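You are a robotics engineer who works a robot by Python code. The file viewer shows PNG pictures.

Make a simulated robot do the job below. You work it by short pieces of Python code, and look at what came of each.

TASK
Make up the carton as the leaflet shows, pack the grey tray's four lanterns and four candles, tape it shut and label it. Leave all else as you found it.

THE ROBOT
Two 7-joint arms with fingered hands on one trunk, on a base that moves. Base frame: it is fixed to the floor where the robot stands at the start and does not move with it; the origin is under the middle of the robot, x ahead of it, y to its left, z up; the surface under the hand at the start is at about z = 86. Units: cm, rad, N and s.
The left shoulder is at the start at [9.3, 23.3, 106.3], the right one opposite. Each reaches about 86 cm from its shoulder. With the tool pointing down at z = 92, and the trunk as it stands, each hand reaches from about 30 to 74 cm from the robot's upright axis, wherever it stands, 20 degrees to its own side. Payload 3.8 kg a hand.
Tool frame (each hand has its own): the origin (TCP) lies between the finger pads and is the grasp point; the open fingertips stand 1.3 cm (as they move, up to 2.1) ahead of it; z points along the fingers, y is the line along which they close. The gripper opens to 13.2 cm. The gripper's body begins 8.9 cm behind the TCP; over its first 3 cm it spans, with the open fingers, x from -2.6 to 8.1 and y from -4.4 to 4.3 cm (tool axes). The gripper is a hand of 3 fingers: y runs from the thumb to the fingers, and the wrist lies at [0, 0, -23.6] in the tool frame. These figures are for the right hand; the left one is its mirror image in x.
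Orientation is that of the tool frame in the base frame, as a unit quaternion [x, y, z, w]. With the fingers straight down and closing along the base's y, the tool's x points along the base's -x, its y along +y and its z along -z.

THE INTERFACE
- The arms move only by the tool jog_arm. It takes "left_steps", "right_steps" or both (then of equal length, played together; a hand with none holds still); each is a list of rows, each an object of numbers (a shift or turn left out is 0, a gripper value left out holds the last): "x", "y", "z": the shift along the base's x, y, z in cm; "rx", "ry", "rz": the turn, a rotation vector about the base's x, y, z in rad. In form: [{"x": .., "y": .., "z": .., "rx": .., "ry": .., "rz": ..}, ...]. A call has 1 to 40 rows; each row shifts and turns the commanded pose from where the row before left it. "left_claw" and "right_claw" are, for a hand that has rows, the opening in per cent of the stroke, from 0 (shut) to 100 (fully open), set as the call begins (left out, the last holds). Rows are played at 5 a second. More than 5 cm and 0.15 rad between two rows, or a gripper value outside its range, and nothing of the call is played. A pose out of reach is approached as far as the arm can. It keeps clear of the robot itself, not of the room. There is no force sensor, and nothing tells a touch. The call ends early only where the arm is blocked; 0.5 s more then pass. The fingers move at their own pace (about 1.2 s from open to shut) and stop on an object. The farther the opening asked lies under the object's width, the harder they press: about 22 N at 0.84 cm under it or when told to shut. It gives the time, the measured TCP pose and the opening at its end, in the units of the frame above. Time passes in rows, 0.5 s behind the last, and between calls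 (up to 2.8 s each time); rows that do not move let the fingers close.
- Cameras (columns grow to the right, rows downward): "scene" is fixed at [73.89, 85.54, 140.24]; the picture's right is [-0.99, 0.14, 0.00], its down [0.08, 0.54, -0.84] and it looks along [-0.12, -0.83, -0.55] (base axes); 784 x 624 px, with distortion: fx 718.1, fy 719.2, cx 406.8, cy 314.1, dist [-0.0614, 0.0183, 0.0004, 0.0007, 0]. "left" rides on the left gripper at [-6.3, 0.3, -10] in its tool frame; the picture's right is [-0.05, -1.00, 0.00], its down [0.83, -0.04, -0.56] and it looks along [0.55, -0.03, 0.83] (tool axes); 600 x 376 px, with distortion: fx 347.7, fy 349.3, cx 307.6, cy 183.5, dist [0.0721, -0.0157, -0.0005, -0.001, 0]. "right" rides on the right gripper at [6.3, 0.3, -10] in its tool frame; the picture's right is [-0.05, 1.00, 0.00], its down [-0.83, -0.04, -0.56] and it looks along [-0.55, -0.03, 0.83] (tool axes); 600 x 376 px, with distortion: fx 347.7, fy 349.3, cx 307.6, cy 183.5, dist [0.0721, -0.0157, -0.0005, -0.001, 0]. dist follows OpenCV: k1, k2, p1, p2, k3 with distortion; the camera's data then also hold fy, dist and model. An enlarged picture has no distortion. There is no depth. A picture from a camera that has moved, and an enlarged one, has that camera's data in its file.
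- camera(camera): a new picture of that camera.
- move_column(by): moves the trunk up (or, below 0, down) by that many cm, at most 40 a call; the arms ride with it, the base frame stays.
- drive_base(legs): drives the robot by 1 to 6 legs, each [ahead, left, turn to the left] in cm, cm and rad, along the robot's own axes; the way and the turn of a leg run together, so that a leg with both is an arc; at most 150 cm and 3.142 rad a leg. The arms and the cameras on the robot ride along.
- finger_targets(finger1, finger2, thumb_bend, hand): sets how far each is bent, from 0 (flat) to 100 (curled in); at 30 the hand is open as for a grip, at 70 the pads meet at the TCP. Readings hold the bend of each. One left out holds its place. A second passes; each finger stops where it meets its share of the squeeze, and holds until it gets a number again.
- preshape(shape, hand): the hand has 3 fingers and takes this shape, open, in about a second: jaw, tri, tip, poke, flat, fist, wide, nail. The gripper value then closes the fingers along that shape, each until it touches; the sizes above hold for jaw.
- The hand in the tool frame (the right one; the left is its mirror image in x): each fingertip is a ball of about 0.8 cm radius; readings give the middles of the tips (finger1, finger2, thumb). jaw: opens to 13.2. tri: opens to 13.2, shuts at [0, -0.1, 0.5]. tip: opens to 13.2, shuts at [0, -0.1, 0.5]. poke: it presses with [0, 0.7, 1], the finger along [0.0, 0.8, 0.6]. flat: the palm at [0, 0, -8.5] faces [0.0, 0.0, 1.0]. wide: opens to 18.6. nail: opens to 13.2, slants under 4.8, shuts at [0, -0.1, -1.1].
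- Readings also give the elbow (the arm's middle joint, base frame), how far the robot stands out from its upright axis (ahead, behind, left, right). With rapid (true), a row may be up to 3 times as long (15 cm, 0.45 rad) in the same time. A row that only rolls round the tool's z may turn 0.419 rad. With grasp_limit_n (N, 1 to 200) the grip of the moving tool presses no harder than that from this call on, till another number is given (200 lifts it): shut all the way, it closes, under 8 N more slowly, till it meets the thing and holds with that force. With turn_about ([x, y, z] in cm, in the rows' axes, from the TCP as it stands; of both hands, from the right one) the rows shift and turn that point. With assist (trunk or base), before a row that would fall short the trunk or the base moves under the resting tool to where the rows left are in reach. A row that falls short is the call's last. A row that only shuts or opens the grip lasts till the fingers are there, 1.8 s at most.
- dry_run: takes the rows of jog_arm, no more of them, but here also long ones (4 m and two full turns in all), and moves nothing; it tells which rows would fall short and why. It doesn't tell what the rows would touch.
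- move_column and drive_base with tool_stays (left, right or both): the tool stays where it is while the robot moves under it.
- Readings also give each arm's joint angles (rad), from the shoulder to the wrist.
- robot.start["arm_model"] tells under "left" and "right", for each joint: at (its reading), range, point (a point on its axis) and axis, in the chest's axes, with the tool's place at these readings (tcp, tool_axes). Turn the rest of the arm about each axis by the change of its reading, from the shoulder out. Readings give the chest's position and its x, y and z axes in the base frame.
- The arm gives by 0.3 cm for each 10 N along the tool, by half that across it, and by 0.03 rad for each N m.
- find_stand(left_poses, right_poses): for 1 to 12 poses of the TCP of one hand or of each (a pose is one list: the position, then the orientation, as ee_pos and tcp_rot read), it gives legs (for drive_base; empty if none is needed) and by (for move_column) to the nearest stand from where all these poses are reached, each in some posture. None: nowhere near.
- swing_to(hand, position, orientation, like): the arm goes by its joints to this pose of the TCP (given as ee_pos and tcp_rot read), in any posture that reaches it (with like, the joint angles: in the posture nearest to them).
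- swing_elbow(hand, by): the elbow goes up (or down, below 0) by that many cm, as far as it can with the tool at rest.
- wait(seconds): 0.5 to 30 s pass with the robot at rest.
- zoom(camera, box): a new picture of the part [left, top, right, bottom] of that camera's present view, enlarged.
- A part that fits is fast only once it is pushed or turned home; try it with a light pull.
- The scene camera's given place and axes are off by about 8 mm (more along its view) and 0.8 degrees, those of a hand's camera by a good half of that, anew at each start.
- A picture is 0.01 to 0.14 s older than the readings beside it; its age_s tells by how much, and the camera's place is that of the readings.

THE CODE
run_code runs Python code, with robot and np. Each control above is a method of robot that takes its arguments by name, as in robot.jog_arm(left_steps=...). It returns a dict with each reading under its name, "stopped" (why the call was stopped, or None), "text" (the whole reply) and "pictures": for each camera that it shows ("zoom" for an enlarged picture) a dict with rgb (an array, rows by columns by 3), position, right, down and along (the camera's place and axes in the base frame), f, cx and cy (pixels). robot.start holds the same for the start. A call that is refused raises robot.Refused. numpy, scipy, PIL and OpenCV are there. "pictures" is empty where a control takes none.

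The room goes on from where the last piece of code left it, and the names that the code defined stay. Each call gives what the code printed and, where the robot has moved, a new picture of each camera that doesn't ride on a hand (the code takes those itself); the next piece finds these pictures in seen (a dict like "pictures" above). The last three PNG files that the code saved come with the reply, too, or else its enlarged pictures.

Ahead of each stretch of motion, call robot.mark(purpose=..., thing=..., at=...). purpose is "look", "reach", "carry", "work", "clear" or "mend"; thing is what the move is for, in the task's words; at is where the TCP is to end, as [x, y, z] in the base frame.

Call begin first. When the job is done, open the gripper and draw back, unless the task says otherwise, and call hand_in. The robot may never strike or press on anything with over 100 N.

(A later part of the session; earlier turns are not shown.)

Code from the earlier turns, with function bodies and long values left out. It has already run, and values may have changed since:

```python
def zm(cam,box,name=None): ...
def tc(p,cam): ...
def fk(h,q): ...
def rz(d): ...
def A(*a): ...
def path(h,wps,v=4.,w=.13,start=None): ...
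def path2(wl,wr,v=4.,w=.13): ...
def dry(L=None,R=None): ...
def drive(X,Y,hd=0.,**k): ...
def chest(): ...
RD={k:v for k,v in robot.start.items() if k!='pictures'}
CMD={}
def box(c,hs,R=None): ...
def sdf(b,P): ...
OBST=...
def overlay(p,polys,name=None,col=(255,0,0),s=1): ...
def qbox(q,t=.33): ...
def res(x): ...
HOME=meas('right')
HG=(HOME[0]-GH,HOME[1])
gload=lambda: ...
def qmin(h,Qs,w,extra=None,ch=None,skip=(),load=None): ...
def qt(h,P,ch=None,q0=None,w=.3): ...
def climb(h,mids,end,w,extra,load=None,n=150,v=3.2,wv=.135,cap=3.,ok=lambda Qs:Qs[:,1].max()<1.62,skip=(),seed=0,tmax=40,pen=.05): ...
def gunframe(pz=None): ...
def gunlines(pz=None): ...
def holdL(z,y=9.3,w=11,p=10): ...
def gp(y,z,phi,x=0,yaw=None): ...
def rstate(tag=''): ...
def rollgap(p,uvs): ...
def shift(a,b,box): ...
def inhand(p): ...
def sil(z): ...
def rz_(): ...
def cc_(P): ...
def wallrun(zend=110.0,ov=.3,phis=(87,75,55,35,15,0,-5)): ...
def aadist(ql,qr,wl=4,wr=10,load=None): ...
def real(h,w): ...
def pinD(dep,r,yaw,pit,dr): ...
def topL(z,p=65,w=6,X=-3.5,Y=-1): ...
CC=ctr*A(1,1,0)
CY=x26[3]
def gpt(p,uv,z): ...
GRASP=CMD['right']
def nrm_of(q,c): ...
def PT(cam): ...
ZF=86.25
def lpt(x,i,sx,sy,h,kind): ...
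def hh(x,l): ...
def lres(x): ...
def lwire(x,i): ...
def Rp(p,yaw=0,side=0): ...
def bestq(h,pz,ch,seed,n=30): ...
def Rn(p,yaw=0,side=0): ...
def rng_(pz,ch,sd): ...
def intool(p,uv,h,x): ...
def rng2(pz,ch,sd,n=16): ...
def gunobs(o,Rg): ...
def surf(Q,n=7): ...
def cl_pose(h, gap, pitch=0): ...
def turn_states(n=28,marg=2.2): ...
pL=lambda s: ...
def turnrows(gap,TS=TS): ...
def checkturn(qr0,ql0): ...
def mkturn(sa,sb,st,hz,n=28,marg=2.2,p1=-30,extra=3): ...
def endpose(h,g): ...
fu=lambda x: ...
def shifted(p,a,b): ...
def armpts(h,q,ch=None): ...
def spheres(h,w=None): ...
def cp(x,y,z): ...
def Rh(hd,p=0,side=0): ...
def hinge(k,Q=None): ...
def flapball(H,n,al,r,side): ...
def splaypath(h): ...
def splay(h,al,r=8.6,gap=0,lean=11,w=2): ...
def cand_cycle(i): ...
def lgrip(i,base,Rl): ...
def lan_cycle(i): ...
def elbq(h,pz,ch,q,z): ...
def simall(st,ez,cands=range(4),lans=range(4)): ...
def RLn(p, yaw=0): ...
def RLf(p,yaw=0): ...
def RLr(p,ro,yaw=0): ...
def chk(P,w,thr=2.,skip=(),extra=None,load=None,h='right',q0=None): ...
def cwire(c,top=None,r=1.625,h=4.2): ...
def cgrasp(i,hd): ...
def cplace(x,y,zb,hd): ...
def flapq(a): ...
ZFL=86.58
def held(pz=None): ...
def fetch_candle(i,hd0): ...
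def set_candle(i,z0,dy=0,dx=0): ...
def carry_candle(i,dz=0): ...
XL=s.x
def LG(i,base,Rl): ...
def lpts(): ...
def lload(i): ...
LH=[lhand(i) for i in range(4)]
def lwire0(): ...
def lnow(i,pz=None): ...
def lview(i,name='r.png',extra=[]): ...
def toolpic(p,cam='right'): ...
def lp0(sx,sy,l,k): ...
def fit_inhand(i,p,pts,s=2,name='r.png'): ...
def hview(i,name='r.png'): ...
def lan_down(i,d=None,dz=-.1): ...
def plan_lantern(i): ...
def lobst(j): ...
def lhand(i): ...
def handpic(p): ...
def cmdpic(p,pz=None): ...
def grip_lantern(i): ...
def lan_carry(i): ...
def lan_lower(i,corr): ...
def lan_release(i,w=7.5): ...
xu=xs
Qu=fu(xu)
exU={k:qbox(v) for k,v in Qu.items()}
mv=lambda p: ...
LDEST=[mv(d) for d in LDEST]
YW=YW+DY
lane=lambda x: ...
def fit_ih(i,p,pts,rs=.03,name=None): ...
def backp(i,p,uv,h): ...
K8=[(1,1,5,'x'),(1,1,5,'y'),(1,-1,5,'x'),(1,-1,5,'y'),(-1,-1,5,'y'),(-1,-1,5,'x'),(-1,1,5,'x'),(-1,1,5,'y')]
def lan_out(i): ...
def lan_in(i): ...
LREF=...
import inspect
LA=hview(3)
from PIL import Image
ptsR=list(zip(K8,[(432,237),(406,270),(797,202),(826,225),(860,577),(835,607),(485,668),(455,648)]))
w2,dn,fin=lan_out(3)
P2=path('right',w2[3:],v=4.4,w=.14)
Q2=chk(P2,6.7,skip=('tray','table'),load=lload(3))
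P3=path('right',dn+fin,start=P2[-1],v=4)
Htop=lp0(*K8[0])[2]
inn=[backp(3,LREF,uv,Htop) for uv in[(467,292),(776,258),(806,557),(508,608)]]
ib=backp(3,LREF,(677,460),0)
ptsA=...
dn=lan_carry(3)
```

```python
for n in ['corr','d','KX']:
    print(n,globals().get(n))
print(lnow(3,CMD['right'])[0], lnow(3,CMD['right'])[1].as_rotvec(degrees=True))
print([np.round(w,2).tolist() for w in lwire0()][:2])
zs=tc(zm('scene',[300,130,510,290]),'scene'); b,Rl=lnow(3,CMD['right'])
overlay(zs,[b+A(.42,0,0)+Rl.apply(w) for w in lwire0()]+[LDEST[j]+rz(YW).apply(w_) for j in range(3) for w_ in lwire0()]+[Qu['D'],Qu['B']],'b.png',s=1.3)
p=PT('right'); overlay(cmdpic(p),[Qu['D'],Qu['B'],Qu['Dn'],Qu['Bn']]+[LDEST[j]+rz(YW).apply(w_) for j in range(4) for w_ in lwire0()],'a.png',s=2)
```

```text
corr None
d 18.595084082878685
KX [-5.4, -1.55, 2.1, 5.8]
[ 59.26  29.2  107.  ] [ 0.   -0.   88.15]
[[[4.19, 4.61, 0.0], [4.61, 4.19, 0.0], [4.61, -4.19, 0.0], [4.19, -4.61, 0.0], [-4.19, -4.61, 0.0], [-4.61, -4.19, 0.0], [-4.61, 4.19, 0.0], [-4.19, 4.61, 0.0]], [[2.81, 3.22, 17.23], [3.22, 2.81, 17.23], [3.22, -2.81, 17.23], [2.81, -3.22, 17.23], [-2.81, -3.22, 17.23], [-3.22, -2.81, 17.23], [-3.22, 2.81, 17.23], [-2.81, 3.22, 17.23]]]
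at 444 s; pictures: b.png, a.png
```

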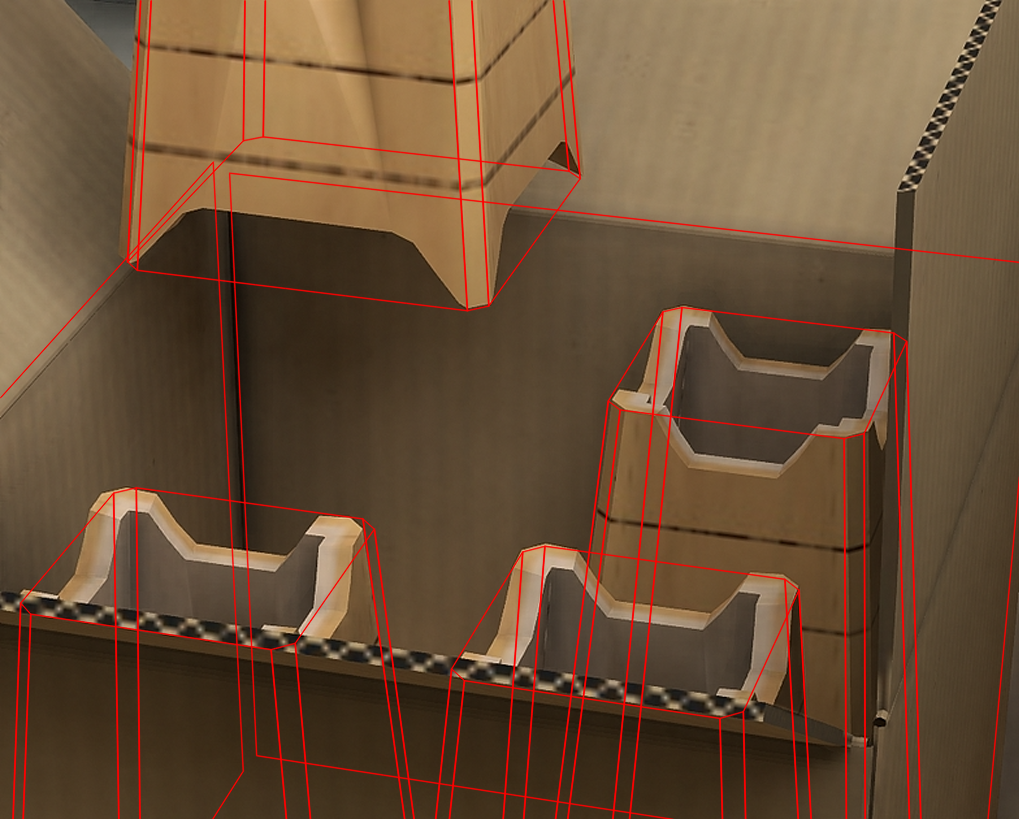

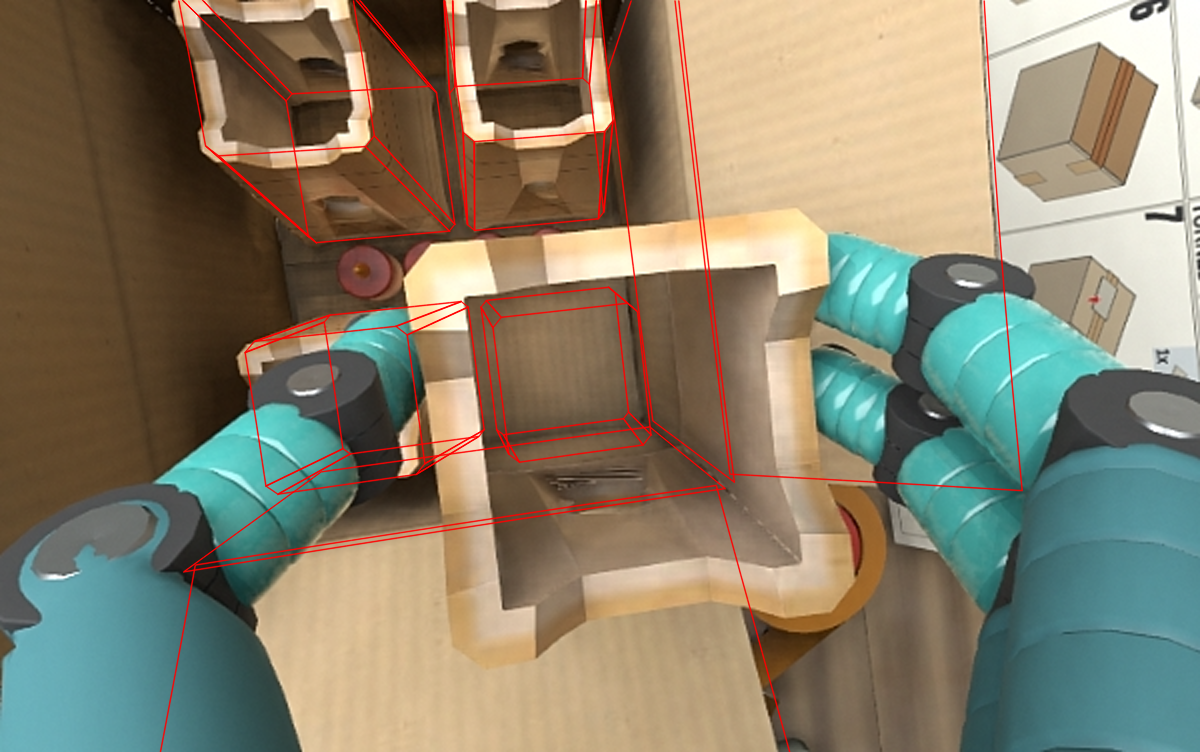

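```python
S_before=PT('scene'); LC=lan_lower(3,A(-.25,0,0))
zs=tc(zm('scene',[300,130,510,290]),'scene'); b,Rl=lnow(3,CMD['right'])
overlay(zs,[b+Rl.apply(w) for w in lwire0()]+[Qu['D'],Qu['B']],'a.png',s=1.3); print(b)
```

```text
t 445.1 stopped None stand [15.99 28.78 -0.18]
right [ 59.42  28.99 108.81] err [ 0.06 -0.1   0.19] rerr [ 0.18  0.28 -0.18] w 6.22 q [ 2.09  0.8  -1.65  1.79  2.07 -0.79  1.17] elb [ 40.28  -7.37 135.47]
[59.21 28.2  93.38]
at 445 s; pictures: scene, b.png, a.png
```

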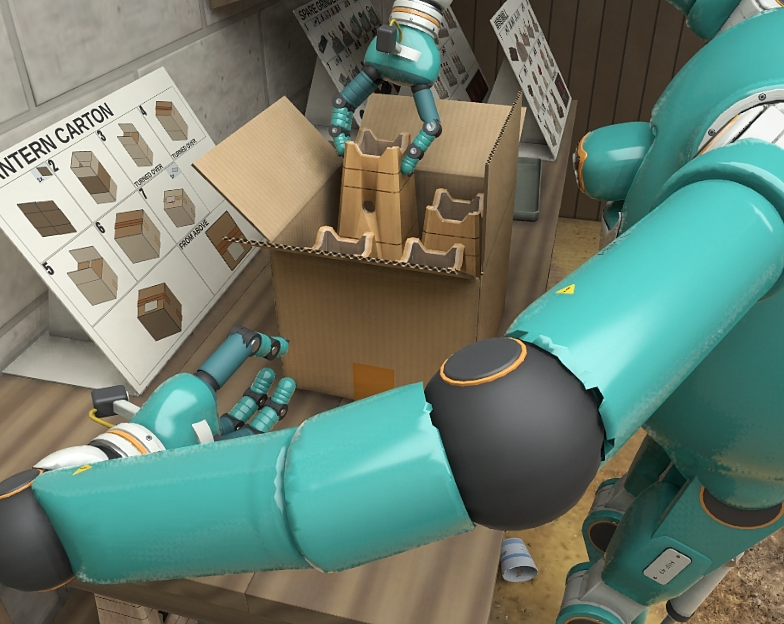

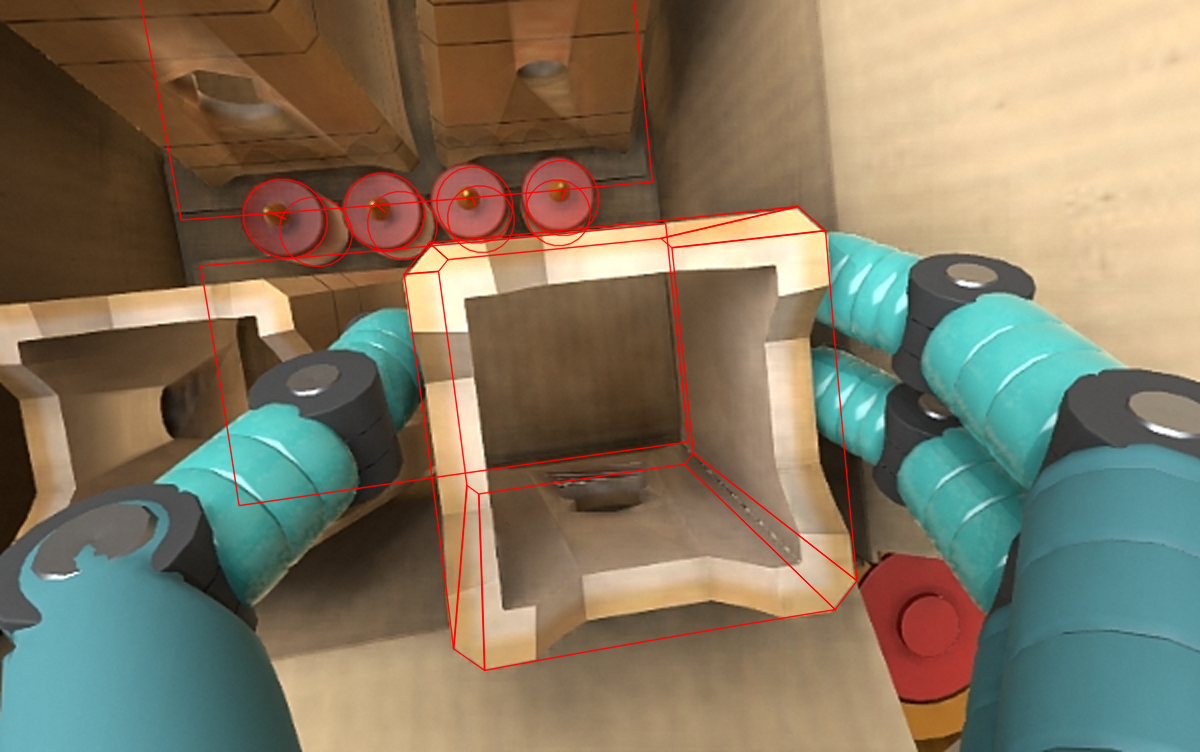

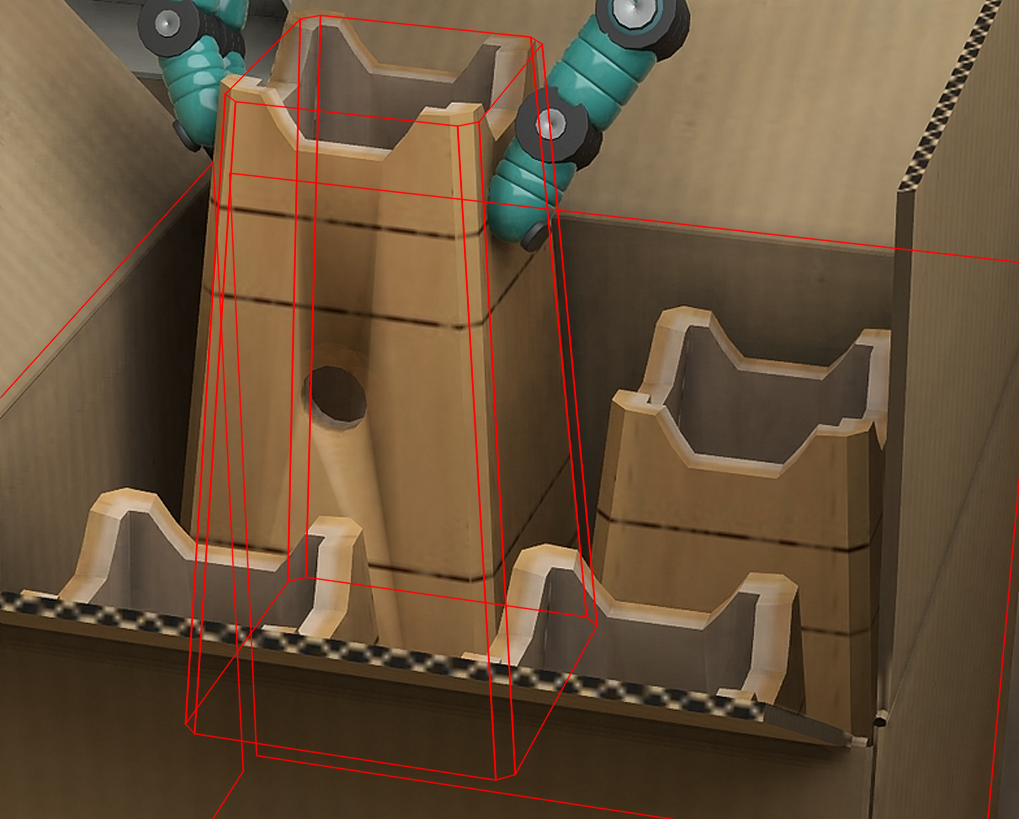

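```python
LD=lan_down(3,A(59.25,28.2,ZFL),dz=.05)
zs=tc(zm('scene',[300,130,510,290]),'scene'); b,Rl=lnow(3,CMD['right'])
overlay(zs,[b+Rl.apply(w) for w in lwire0()]+[Qu['D'],Qu['B']],'a.png',s=1.3); print(b)
```

```text
t 446.3 stopped None stand [15.99 28.78 -0.18]
right [ 59.33  29.05 102.09] err [-0.08 -0.04  0.26] rerr [ 0.12  0.19 -0.21] w 6.22 q [ 2.03  0.75 -1.75  1.83  1.94 -0.64  1.23] elb [ 41.76  -6.9  132.8 ]
[59.25 28.2  86.59]
at 446 s; pictures: scene, r.png, a.png
```

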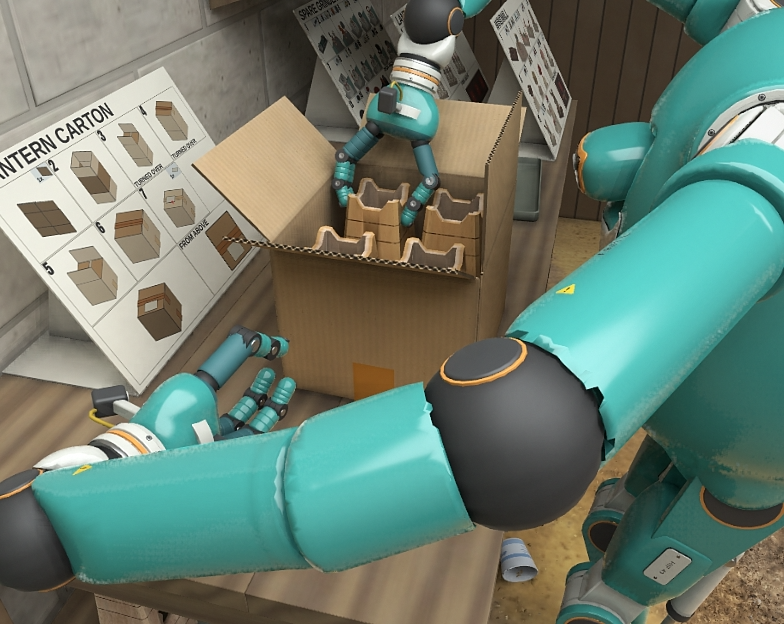

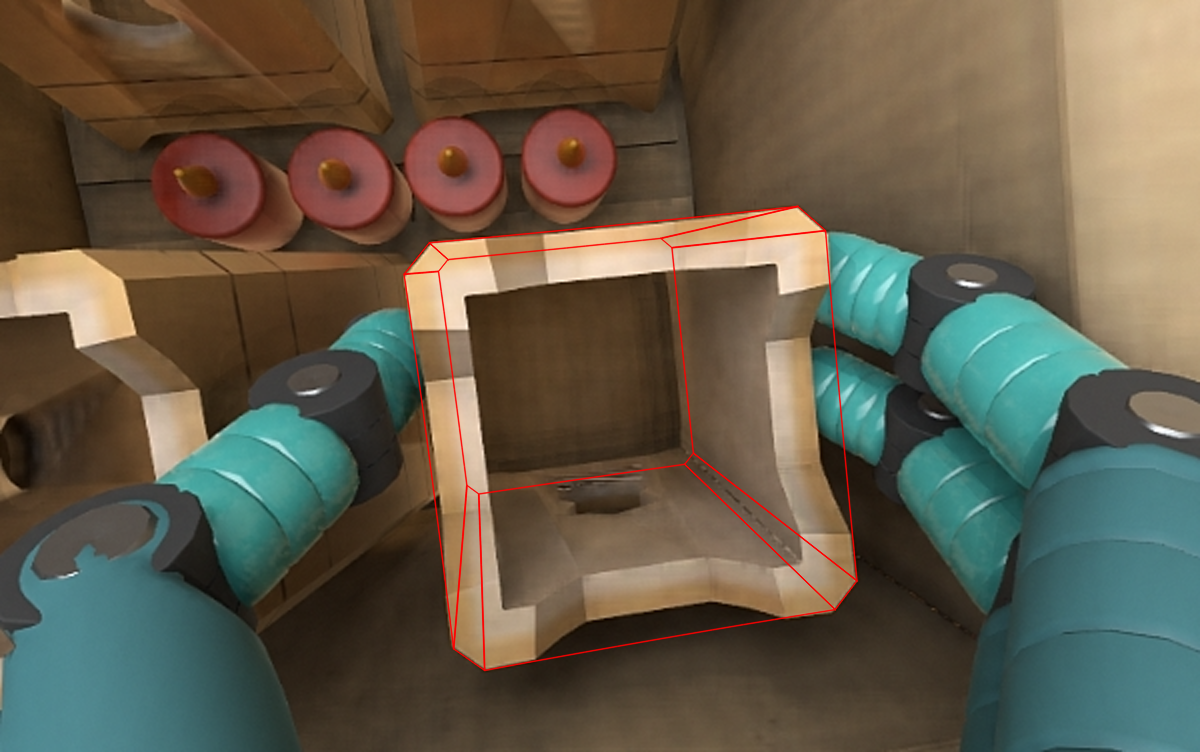

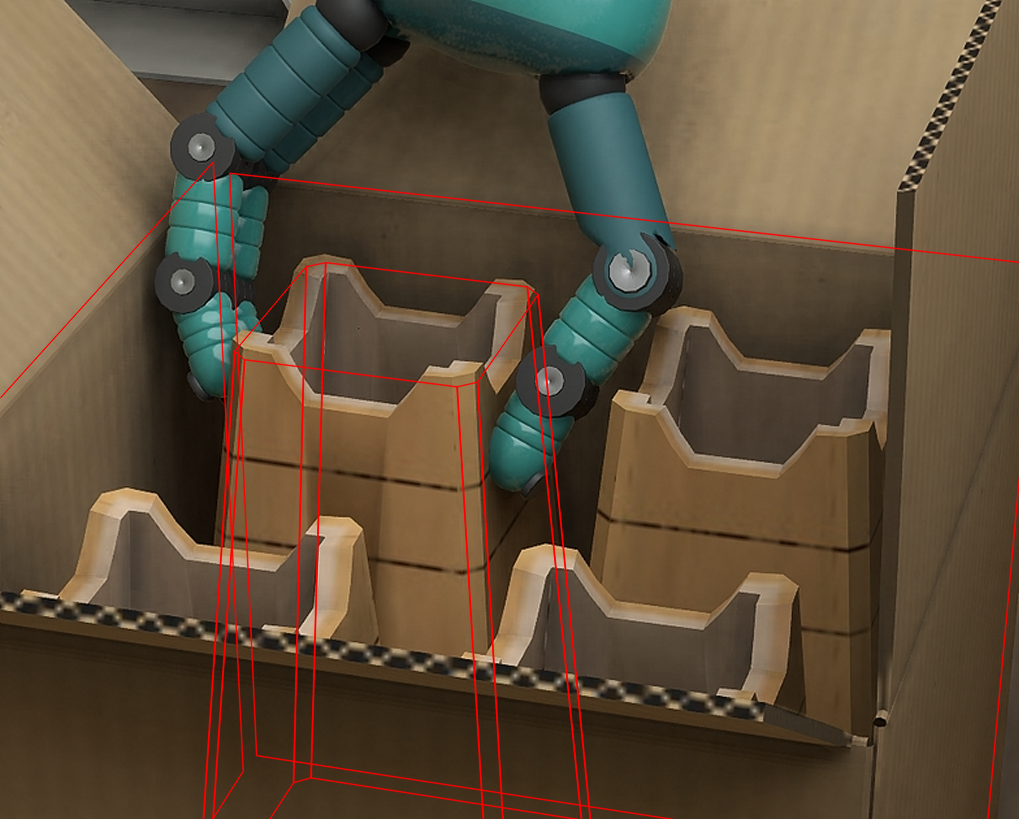

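```python
LDEST[3]=A(59.4,28.2,ZFL)
q=lan_release(3)
S_after=PT('scene')
print(shift(S_before,S_after,[280,290,470,390]))
```

```text
right 3 rows e0.00 q2 0.84 dq 0.07 |q6| 0.80 |q7| 1.2 elb [ 40.  -9. 136.] {'L3c': (0.3, 0, 36), 'L3p0': (0.5, 0, 36), 'D': (0.5, 0, 30), 'Dn': (0.4, 0, 30)}
t 448.5 stopped None stand [15.99 28.78 -0.18]
right [ 58.45  28.17 109.97] err [-0.26  0.07  0.14] rerr [ 0.03  0.25 -0.2 ] w 7.73 q [ 2.12  0.84 -1.65  1.83  2.09 -0.8   1.17] elb [ 39.17  -8.43 136.11]
[ 0.19 -0.81]
at 449 s; pictures: scene, r.png
```

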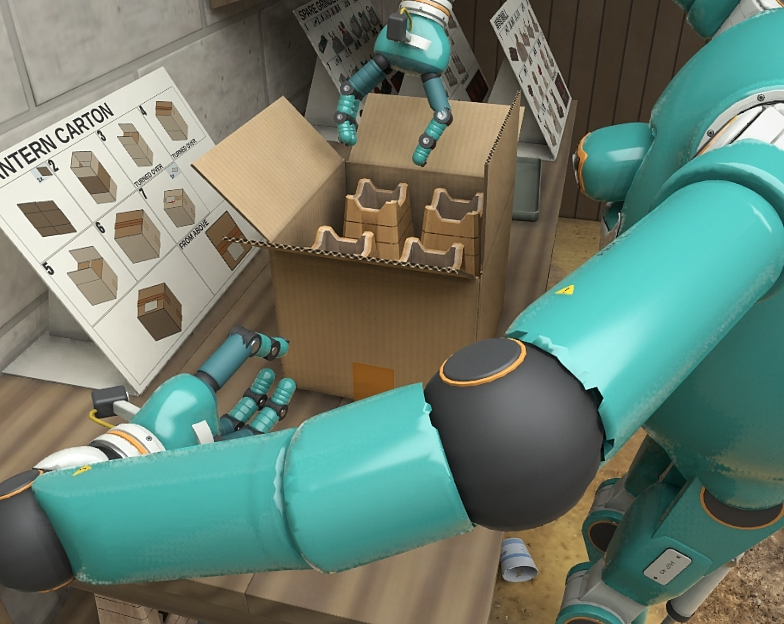

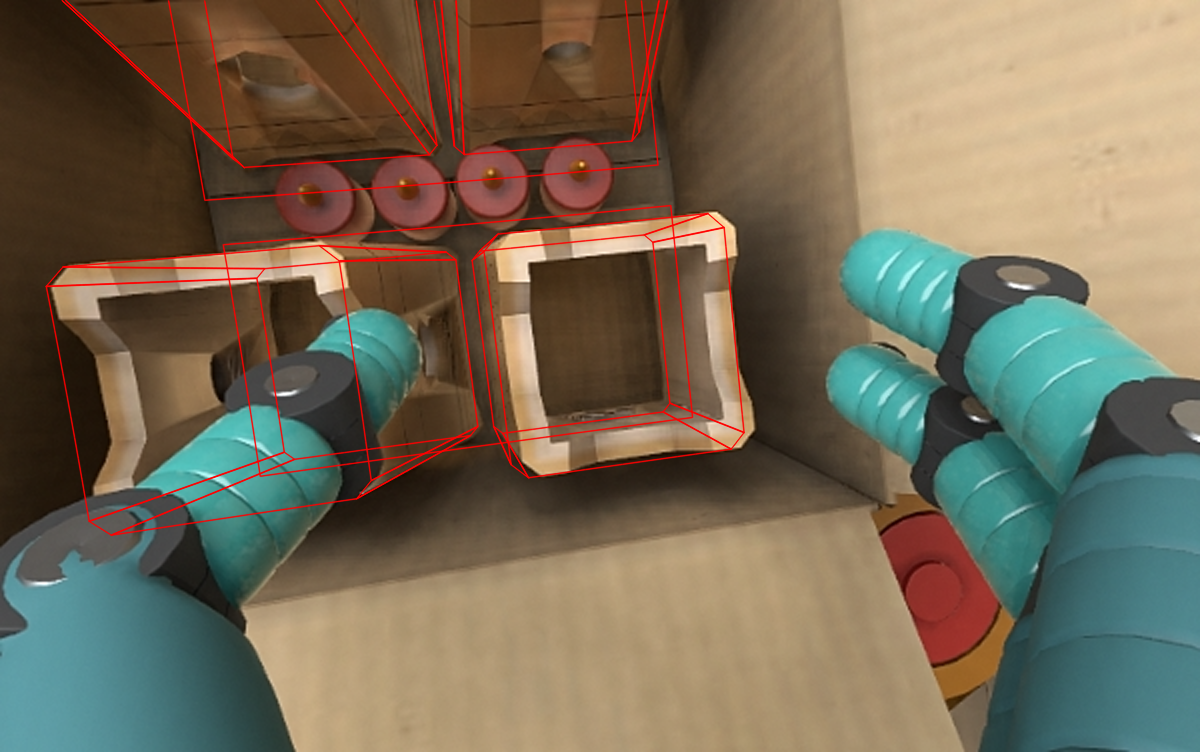

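```python
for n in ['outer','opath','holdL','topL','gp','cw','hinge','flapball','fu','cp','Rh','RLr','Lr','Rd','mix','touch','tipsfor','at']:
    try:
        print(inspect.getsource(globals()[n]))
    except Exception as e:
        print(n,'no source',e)
z=zm('scene',[0,60,290,400]); Image.fromarray(z['rgb']).save('a.png')
```

```text
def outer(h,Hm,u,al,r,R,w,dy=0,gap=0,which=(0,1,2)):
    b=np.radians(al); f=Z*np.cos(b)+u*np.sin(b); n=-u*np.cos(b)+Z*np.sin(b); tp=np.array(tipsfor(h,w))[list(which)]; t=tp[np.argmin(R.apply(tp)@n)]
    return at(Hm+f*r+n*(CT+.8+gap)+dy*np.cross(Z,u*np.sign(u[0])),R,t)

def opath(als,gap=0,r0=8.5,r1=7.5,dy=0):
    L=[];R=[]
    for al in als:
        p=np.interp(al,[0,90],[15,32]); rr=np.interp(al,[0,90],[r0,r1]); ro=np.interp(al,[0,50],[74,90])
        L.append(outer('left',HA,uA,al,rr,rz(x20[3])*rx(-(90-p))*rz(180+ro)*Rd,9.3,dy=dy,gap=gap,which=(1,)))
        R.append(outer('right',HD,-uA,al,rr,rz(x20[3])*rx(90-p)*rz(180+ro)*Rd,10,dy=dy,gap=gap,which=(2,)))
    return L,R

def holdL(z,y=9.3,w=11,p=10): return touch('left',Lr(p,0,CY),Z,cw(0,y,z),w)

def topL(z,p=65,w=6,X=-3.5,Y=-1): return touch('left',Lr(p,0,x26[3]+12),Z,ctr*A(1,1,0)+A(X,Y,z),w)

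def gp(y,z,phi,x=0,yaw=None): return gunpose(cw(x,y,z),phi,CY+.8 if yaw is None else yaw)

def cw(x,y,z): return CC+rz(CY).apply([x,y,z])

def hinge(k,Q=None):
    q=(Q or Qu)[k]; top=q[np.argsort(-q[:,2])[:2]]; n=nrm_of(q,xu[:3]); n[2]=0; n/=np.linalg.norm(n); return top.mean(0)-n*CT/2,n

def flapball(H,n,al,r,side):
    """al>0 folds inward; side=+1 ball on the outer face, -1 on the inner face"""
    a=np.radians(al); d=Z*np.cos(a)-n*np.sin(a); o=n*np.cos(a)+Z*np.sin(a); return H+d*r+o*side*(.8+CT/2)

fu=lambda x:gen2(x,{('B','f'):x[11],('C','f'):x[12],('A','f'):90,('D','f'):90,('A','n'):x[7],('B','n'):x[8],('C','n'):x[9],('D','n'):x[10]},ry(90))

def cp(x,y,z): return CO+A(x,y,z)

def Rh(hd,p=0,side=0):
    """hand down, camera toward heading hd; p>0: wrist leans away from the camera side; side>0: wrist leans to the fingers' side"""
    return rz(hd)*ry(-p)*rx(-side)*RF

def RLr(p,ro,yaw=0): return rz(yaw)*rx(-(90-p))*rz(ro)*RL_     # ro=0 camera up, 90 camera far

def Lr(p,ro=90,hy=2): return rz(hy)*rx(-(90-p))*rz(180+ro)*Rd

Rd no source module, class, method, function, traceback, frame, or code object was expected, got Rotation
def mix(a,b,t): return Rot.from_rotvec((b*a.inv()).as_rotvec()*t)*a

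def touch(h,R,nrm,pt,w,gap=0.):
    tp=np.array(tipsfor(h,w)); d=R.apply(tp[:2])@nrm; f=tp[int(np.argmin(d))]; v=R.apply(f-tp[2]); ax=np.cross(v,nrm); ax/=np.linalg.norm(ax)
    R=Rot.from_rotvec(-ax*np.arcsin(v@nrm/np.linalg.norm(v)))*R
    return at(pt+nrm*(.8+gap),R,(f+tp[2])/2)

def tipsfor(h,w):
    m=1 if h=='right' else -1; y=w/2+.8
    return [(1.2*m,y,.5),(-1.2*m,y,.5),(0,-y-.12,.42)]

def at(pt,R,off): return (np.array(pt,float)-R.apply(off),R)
at 449 s; pictures: a.png
```

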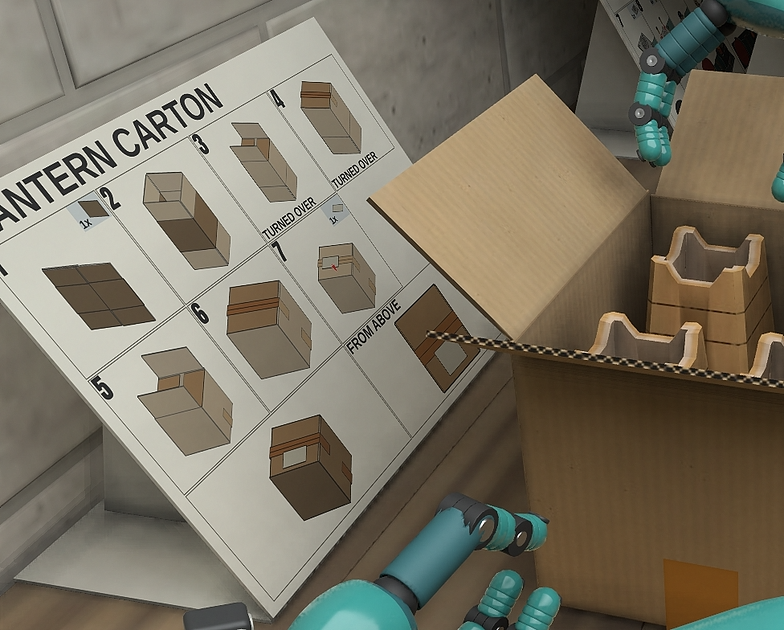

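```python
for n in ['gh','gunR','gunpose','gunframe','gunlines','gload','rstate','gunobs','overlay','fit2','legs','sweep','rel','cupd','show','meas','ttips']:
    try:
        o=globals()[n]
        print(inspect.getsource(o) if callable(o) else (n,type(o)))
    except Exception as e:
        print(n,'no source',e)
print('HG',HG if not isinstance(HG,tuple) else (HG[0],HG[1].as_rotvec(degrees=True)))
print('GRASP',GRASP[0],GRASP[1].as_rotvec(degrees=True)); print('HOME',HOME[0],HOME[1].as_rotvec(degrees=True))
print('chest',chest()); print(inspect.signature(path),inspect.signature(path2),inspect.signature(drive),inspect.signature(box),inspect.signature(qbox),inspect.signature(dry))
for h in('left','right'):
    c,Rc=chest(); print(h,[ (c+Rc@p).round(1) for p in fk(h,np.array(RD[h+'_joint angles']))[2]], RD[h+'_joint angles'])
print(robot.start['arm_model']['left'])
print(OBST['printer'],OBST['leaflet'])
```

```text
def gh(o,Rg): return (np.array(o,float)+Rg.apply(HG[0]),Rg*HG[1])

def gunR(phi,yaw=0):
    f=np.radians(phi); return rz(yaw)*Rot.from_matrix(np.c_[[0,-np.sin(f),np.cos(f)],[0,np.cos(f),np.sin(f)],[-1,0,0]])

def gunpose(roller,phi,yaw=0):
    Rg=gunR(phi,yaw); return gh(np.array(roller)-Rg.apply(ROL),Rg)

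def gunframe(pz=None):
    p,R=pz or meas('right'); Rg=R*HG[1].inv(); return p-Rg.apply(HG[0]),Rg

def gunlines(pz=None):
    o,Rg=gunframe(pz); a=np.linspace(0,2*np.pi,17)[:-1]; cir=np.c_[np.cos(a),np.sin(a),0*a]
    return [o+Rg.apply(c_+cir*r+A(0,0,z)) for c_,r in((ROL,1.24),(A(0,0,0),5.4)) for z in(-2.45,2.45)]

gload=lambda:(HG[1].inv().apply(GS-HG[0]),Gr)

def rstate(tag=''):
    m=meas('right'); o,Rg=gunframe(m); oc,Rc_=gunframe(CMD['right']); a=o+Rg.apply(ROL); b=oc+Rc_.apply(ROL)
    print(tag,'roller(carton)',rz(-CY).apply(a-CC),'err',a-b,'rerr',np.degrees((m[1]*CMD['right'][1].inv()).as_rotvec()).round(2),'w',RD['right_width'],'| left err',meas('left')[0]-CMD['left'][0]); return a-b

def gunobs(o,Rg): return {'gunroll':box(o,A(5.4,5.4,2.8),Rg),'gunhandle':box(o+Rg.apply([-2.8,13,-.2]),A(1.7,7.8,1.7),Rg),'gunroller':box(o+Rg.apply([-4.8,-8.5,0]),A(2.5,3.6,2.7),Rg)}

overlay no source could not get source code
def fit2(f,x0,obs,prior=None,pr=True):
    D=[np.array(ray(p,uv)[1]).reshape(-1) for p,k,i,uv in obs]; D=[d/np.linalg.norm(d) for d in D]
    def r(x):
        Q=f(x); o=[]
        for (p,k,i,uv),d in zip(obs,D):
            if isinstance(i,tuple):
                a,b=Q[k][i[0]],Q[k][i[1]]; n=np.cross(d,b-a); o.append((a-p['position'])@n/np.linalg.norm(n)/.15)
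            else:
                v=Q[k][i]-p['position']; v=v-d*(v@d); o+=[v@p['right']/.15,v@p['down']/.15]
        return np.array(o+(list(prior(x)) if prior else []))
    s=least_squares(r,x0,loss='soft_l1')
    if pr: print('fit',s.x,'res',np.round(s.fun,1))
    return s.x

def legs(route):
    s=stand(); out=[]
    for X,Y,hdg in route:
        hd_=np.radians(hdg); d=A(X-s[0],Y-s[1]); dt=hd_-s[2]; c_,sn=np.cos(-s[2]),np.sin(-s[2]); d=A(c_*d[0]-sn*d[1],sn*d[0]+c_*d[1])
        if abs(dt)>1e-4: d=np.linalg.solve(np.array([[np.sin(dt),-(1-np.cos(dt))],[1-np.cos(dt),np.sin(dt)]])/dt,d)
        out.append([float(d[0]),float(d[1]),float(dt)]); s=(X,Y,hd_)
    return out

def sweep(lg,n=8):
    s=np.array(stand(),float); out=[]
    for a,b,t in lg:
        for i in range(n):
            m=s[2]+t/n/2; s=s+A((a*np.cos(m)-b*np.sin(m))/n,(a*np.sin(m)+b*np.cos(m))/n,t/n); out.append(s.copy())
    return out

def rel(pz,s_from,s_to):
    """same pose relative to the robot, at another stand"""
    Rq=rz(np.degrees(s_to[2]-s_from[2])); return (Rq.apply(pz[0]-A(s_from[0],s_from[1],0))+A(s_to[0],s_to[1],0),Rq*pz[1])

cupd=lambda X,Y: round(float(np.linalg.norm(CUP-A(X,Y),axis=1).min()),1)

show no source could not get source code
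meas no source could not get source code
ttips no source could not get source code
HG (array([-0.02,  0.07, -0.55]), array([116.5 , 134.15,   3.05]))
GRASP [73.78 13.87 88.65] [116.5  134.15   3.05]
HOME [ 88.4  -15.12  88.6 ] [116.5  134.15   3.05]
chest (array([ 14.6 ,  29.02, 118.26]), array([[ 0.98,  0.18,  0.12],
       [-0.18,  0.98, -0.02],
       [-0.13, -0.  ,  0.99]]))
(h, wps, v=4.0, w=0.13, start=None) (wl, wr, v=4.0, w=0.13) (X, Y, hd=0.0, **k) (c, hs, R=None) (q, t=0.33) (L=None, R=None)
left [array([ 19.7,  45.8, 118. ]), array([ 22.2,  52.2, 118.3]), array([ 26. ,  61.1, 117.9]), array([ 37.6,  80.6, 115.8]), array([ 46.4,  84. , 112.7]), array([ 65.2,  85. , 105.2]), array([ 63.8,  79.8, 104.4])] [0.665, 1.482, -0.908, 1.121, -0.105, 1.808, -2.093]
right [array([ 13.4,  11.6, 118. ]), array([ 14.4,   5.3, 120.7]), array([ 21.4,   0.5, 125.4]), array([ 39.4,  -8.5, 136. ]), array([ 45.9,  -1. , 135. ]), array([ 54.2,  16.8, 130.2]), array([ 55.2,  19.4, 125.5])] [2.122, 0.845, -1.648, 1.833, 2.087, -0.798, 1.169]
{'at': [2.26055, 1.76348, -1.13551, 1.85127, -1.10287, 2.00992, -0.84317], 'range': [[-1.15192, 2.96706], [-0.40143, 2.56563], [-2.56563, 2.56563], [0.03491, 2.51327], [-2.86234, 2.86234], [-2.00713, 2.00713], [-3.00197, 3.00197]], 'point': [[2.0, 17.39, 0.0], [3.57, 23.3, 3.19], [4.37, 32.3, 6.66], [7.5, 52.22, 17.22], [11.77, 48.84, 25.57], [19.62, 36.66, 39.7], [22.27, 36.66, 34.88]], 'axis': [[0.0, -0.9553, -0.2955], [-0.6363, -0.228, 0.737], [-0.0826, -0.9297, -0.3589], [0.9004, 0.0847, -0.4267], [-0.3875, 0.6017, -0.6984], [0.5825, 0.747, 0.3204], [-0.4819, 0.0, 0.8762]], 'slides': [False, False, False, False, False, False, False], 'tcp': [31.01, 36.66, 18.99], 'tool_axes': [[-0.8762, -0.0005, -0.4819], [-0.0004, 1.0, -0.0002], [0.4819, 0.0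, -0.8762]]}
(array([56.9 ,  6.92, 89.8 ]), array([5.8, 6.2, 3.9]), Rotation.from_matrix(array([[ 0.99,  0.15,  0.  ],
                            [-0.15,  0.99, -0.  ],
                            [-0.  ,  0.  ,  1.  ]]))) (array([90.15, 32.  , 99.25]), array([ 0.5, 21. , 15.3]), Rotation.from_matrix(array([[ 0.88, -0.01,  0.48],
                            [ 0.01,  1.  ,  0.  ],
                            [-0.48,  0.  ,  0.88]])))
at 449 s; pictures: none, as the robot has not moved
```

```python
from PIL import ImageDraw
def sideview(items,name,ax=(1,2),lim=((-20,85),(82,140)),s=10,flip=True):
    W=int((lim[0][1]-lim[0][0])*s);H=int((lim[1][1]-lim[1][0])*s); im=Image.new('RGB',(W,H),'white'); dr=ImageDraw.Draw(im)
    f=lambda p:((lim[0][1]-p[ax[0]])*s if flip else (p[ax[0]]-lim[0][0])*s,(lim[1][1]-p[ax[1]])*s)
    for v in range(int(lim[0][0])//10*10,int(lim[0][1])+1,10):
        p=np.zeros(3);p[ax[0]]=v;p[ax[1]]=lim[1][0]; x=f(p)[0]; dr.line([(x,0),(x,H)],fill=(230,230,230)); dr.text((x+2,2),str(v),fill='black')
    for v in range(int(lim[1][0])//10*10,int(lim[1][1])+1,10):
        p=np.zeros(3);p[ax[1]]=v; y=f(p)[1]; dr.line([(0,y),(W,y)],fill=(230,230,230)); dr.text((2,y),str(v),fill='black')
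    for it in items:
        if it[0]=='sph':
            for c,r in zip(it[1],it[2]):
                x,y=f(c); dr.ellipse([x-r*s,y-r*s,x+r*s,y+r*s],outline=it[3])
        elif it[0]=='box':
            c,hs,R=it[1]; V=np.array([[i,j,k] for i in(-1,1) for j in(-1,1) for k in(-1,1)]); P=c+(R.apply(V*hs) if R is not None else V*hs)
            for a in range(8):
                for b in range(a):
                    if np.abs(V[a]-V[b]).sum()==2: dr.line([f(P[a]),f(P[b])],fill=it[2])
        else: dr.line([f(p) for p in list(it[1])+[it[1][0]]],fill=it[2])
    im.save(name)
def handsph(h,pz,w,load=None):
    S,r=spheres(h,w)
    if load is not None: S=np.r_[S,load[0]];r=np.r_[r,load[1]]
    return pz[0]+pz[1].apply(S),r
print('old CC',CC,CY)
CC=A(54.30,35.37,0); CY=YW-90
its=[('box',OBST[k],'gray') for k in('printer','label','table')]+[('box',exU[k],'brown') for k in 'ABCD']
for (y,z,ph),col in zip([(-13.5,99.3,112),(-13.5,106,104),(0,107,87),(13.5,106,30),(13.5,99.8,6),(13.5,99.8,58)],['red','orange','green','blue','purple','black']):
    pz=gp(y,z,ph); X,r=handsph('right',pz,9.6,gload()); its.append(('sph',X,r,col)); its+= [('poly',l,col) for l in gunlines(pz)]
    print(y,z,ph,pz[0].round(1),{k:round(float((sdf(OBST[k],X)-r).min()),1) for k in('printer','label','table')})
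sideview(its,'a.png',lim=((-30,90),(80,150)))
```

```text
old CC [55.79 48.6   0.  ] -4.146019795438653
-13.5 99.3 112 [ 54.4  12.5 107.2] {'printer': 7.7, 'label': 8.1, 'table': 12.5}
-13.5 106 104 [ 54.5  13.7 115.1] {'printer': 13.8, 'label': 14.7, 'table': 19.2}
0 107 87 [ 55.   30.2 118.1] {'printer': 23.9, 'label': 25.0, 'table': 20.1}
13.5 106 30 [ 55.6  55.4 116.4] {'printer': 36.1, 'label': 37.9, 'table': 18.6}
13.5 99.8 6 [ 55.7  59.  106.6] {'printer': 34.5, 'label': 36.3, 'table': 12.3}
13.5 99.8 58 [ 55.5  49.7 112. ] {'printer': 34.5, 'label': 36.3, 'table': 12.7}
at 449 s; pictures: a.png
```

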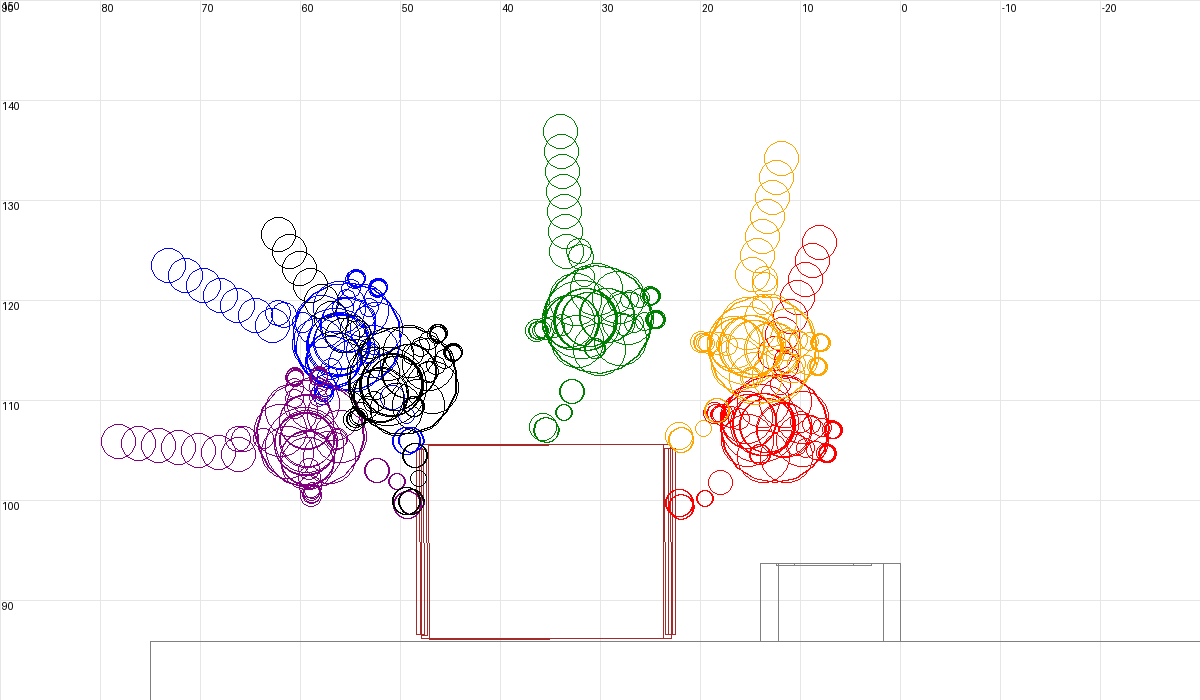

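```python
zs=tc(zm('scene',[180,70,560,420]),'scene'); overlay(zs,[Qu[k] for k in('A','An','B','Bn','C','Cn','D','Dn')],'a.png',s=1.5)
pl=PT('left'); overlay(pl,[Qu[k] for k in('C','Cn','Dn','An')],'l.png',s=2)
for k in 'ABCD': print(k,hinge(k), Qu[k+'n'].round(2).tolist())
print(xu)
```

```text
A (array([ 43.17,  35.79, 105.55]), array([-1.  ,  0.01,  0.  ])) [[42.83, 24.02, 105.6], [43.18, 47.57, 105.53], [43.6, 47.6, 116.58], [43.26, 24.04, 116.65]]
B (array([ 54.25,  23.16, 105.15]), array([-0.03, -1.  ,  0.  ])) [[43.47, 23.48, 104.91], [65.02, 22.76, 104.86], [64.75, 14.08, 111.71], [43.2, 14.8, 111.76]]
C (array([ 54.61,  47.68, 105.07]), array([0.03, 1.  , 0.  ])) [[43.84, 48.06, 104.82], [65.39, 47.34, 104.77], [65.71, 56.66, 110.72], [44.16, 57.37, 110.77]]
D (array([ 65.69,  35.05, 105.49]), array([ 1.  , -0.01,  0.  ])) [[65.59, 23.27, 105.3], [65.93, 46.83, 105.23], [73.64, 46.74, 113.16], [73.29, 23.18, 113.23]]
[ 54.4   35.39  95.82  -0.84  -0.17   0.15  88.93   2.04 -51.91 -57.29 -44.01  90.    90.  ]
at 449 s; pictures: a.png, l.png
```

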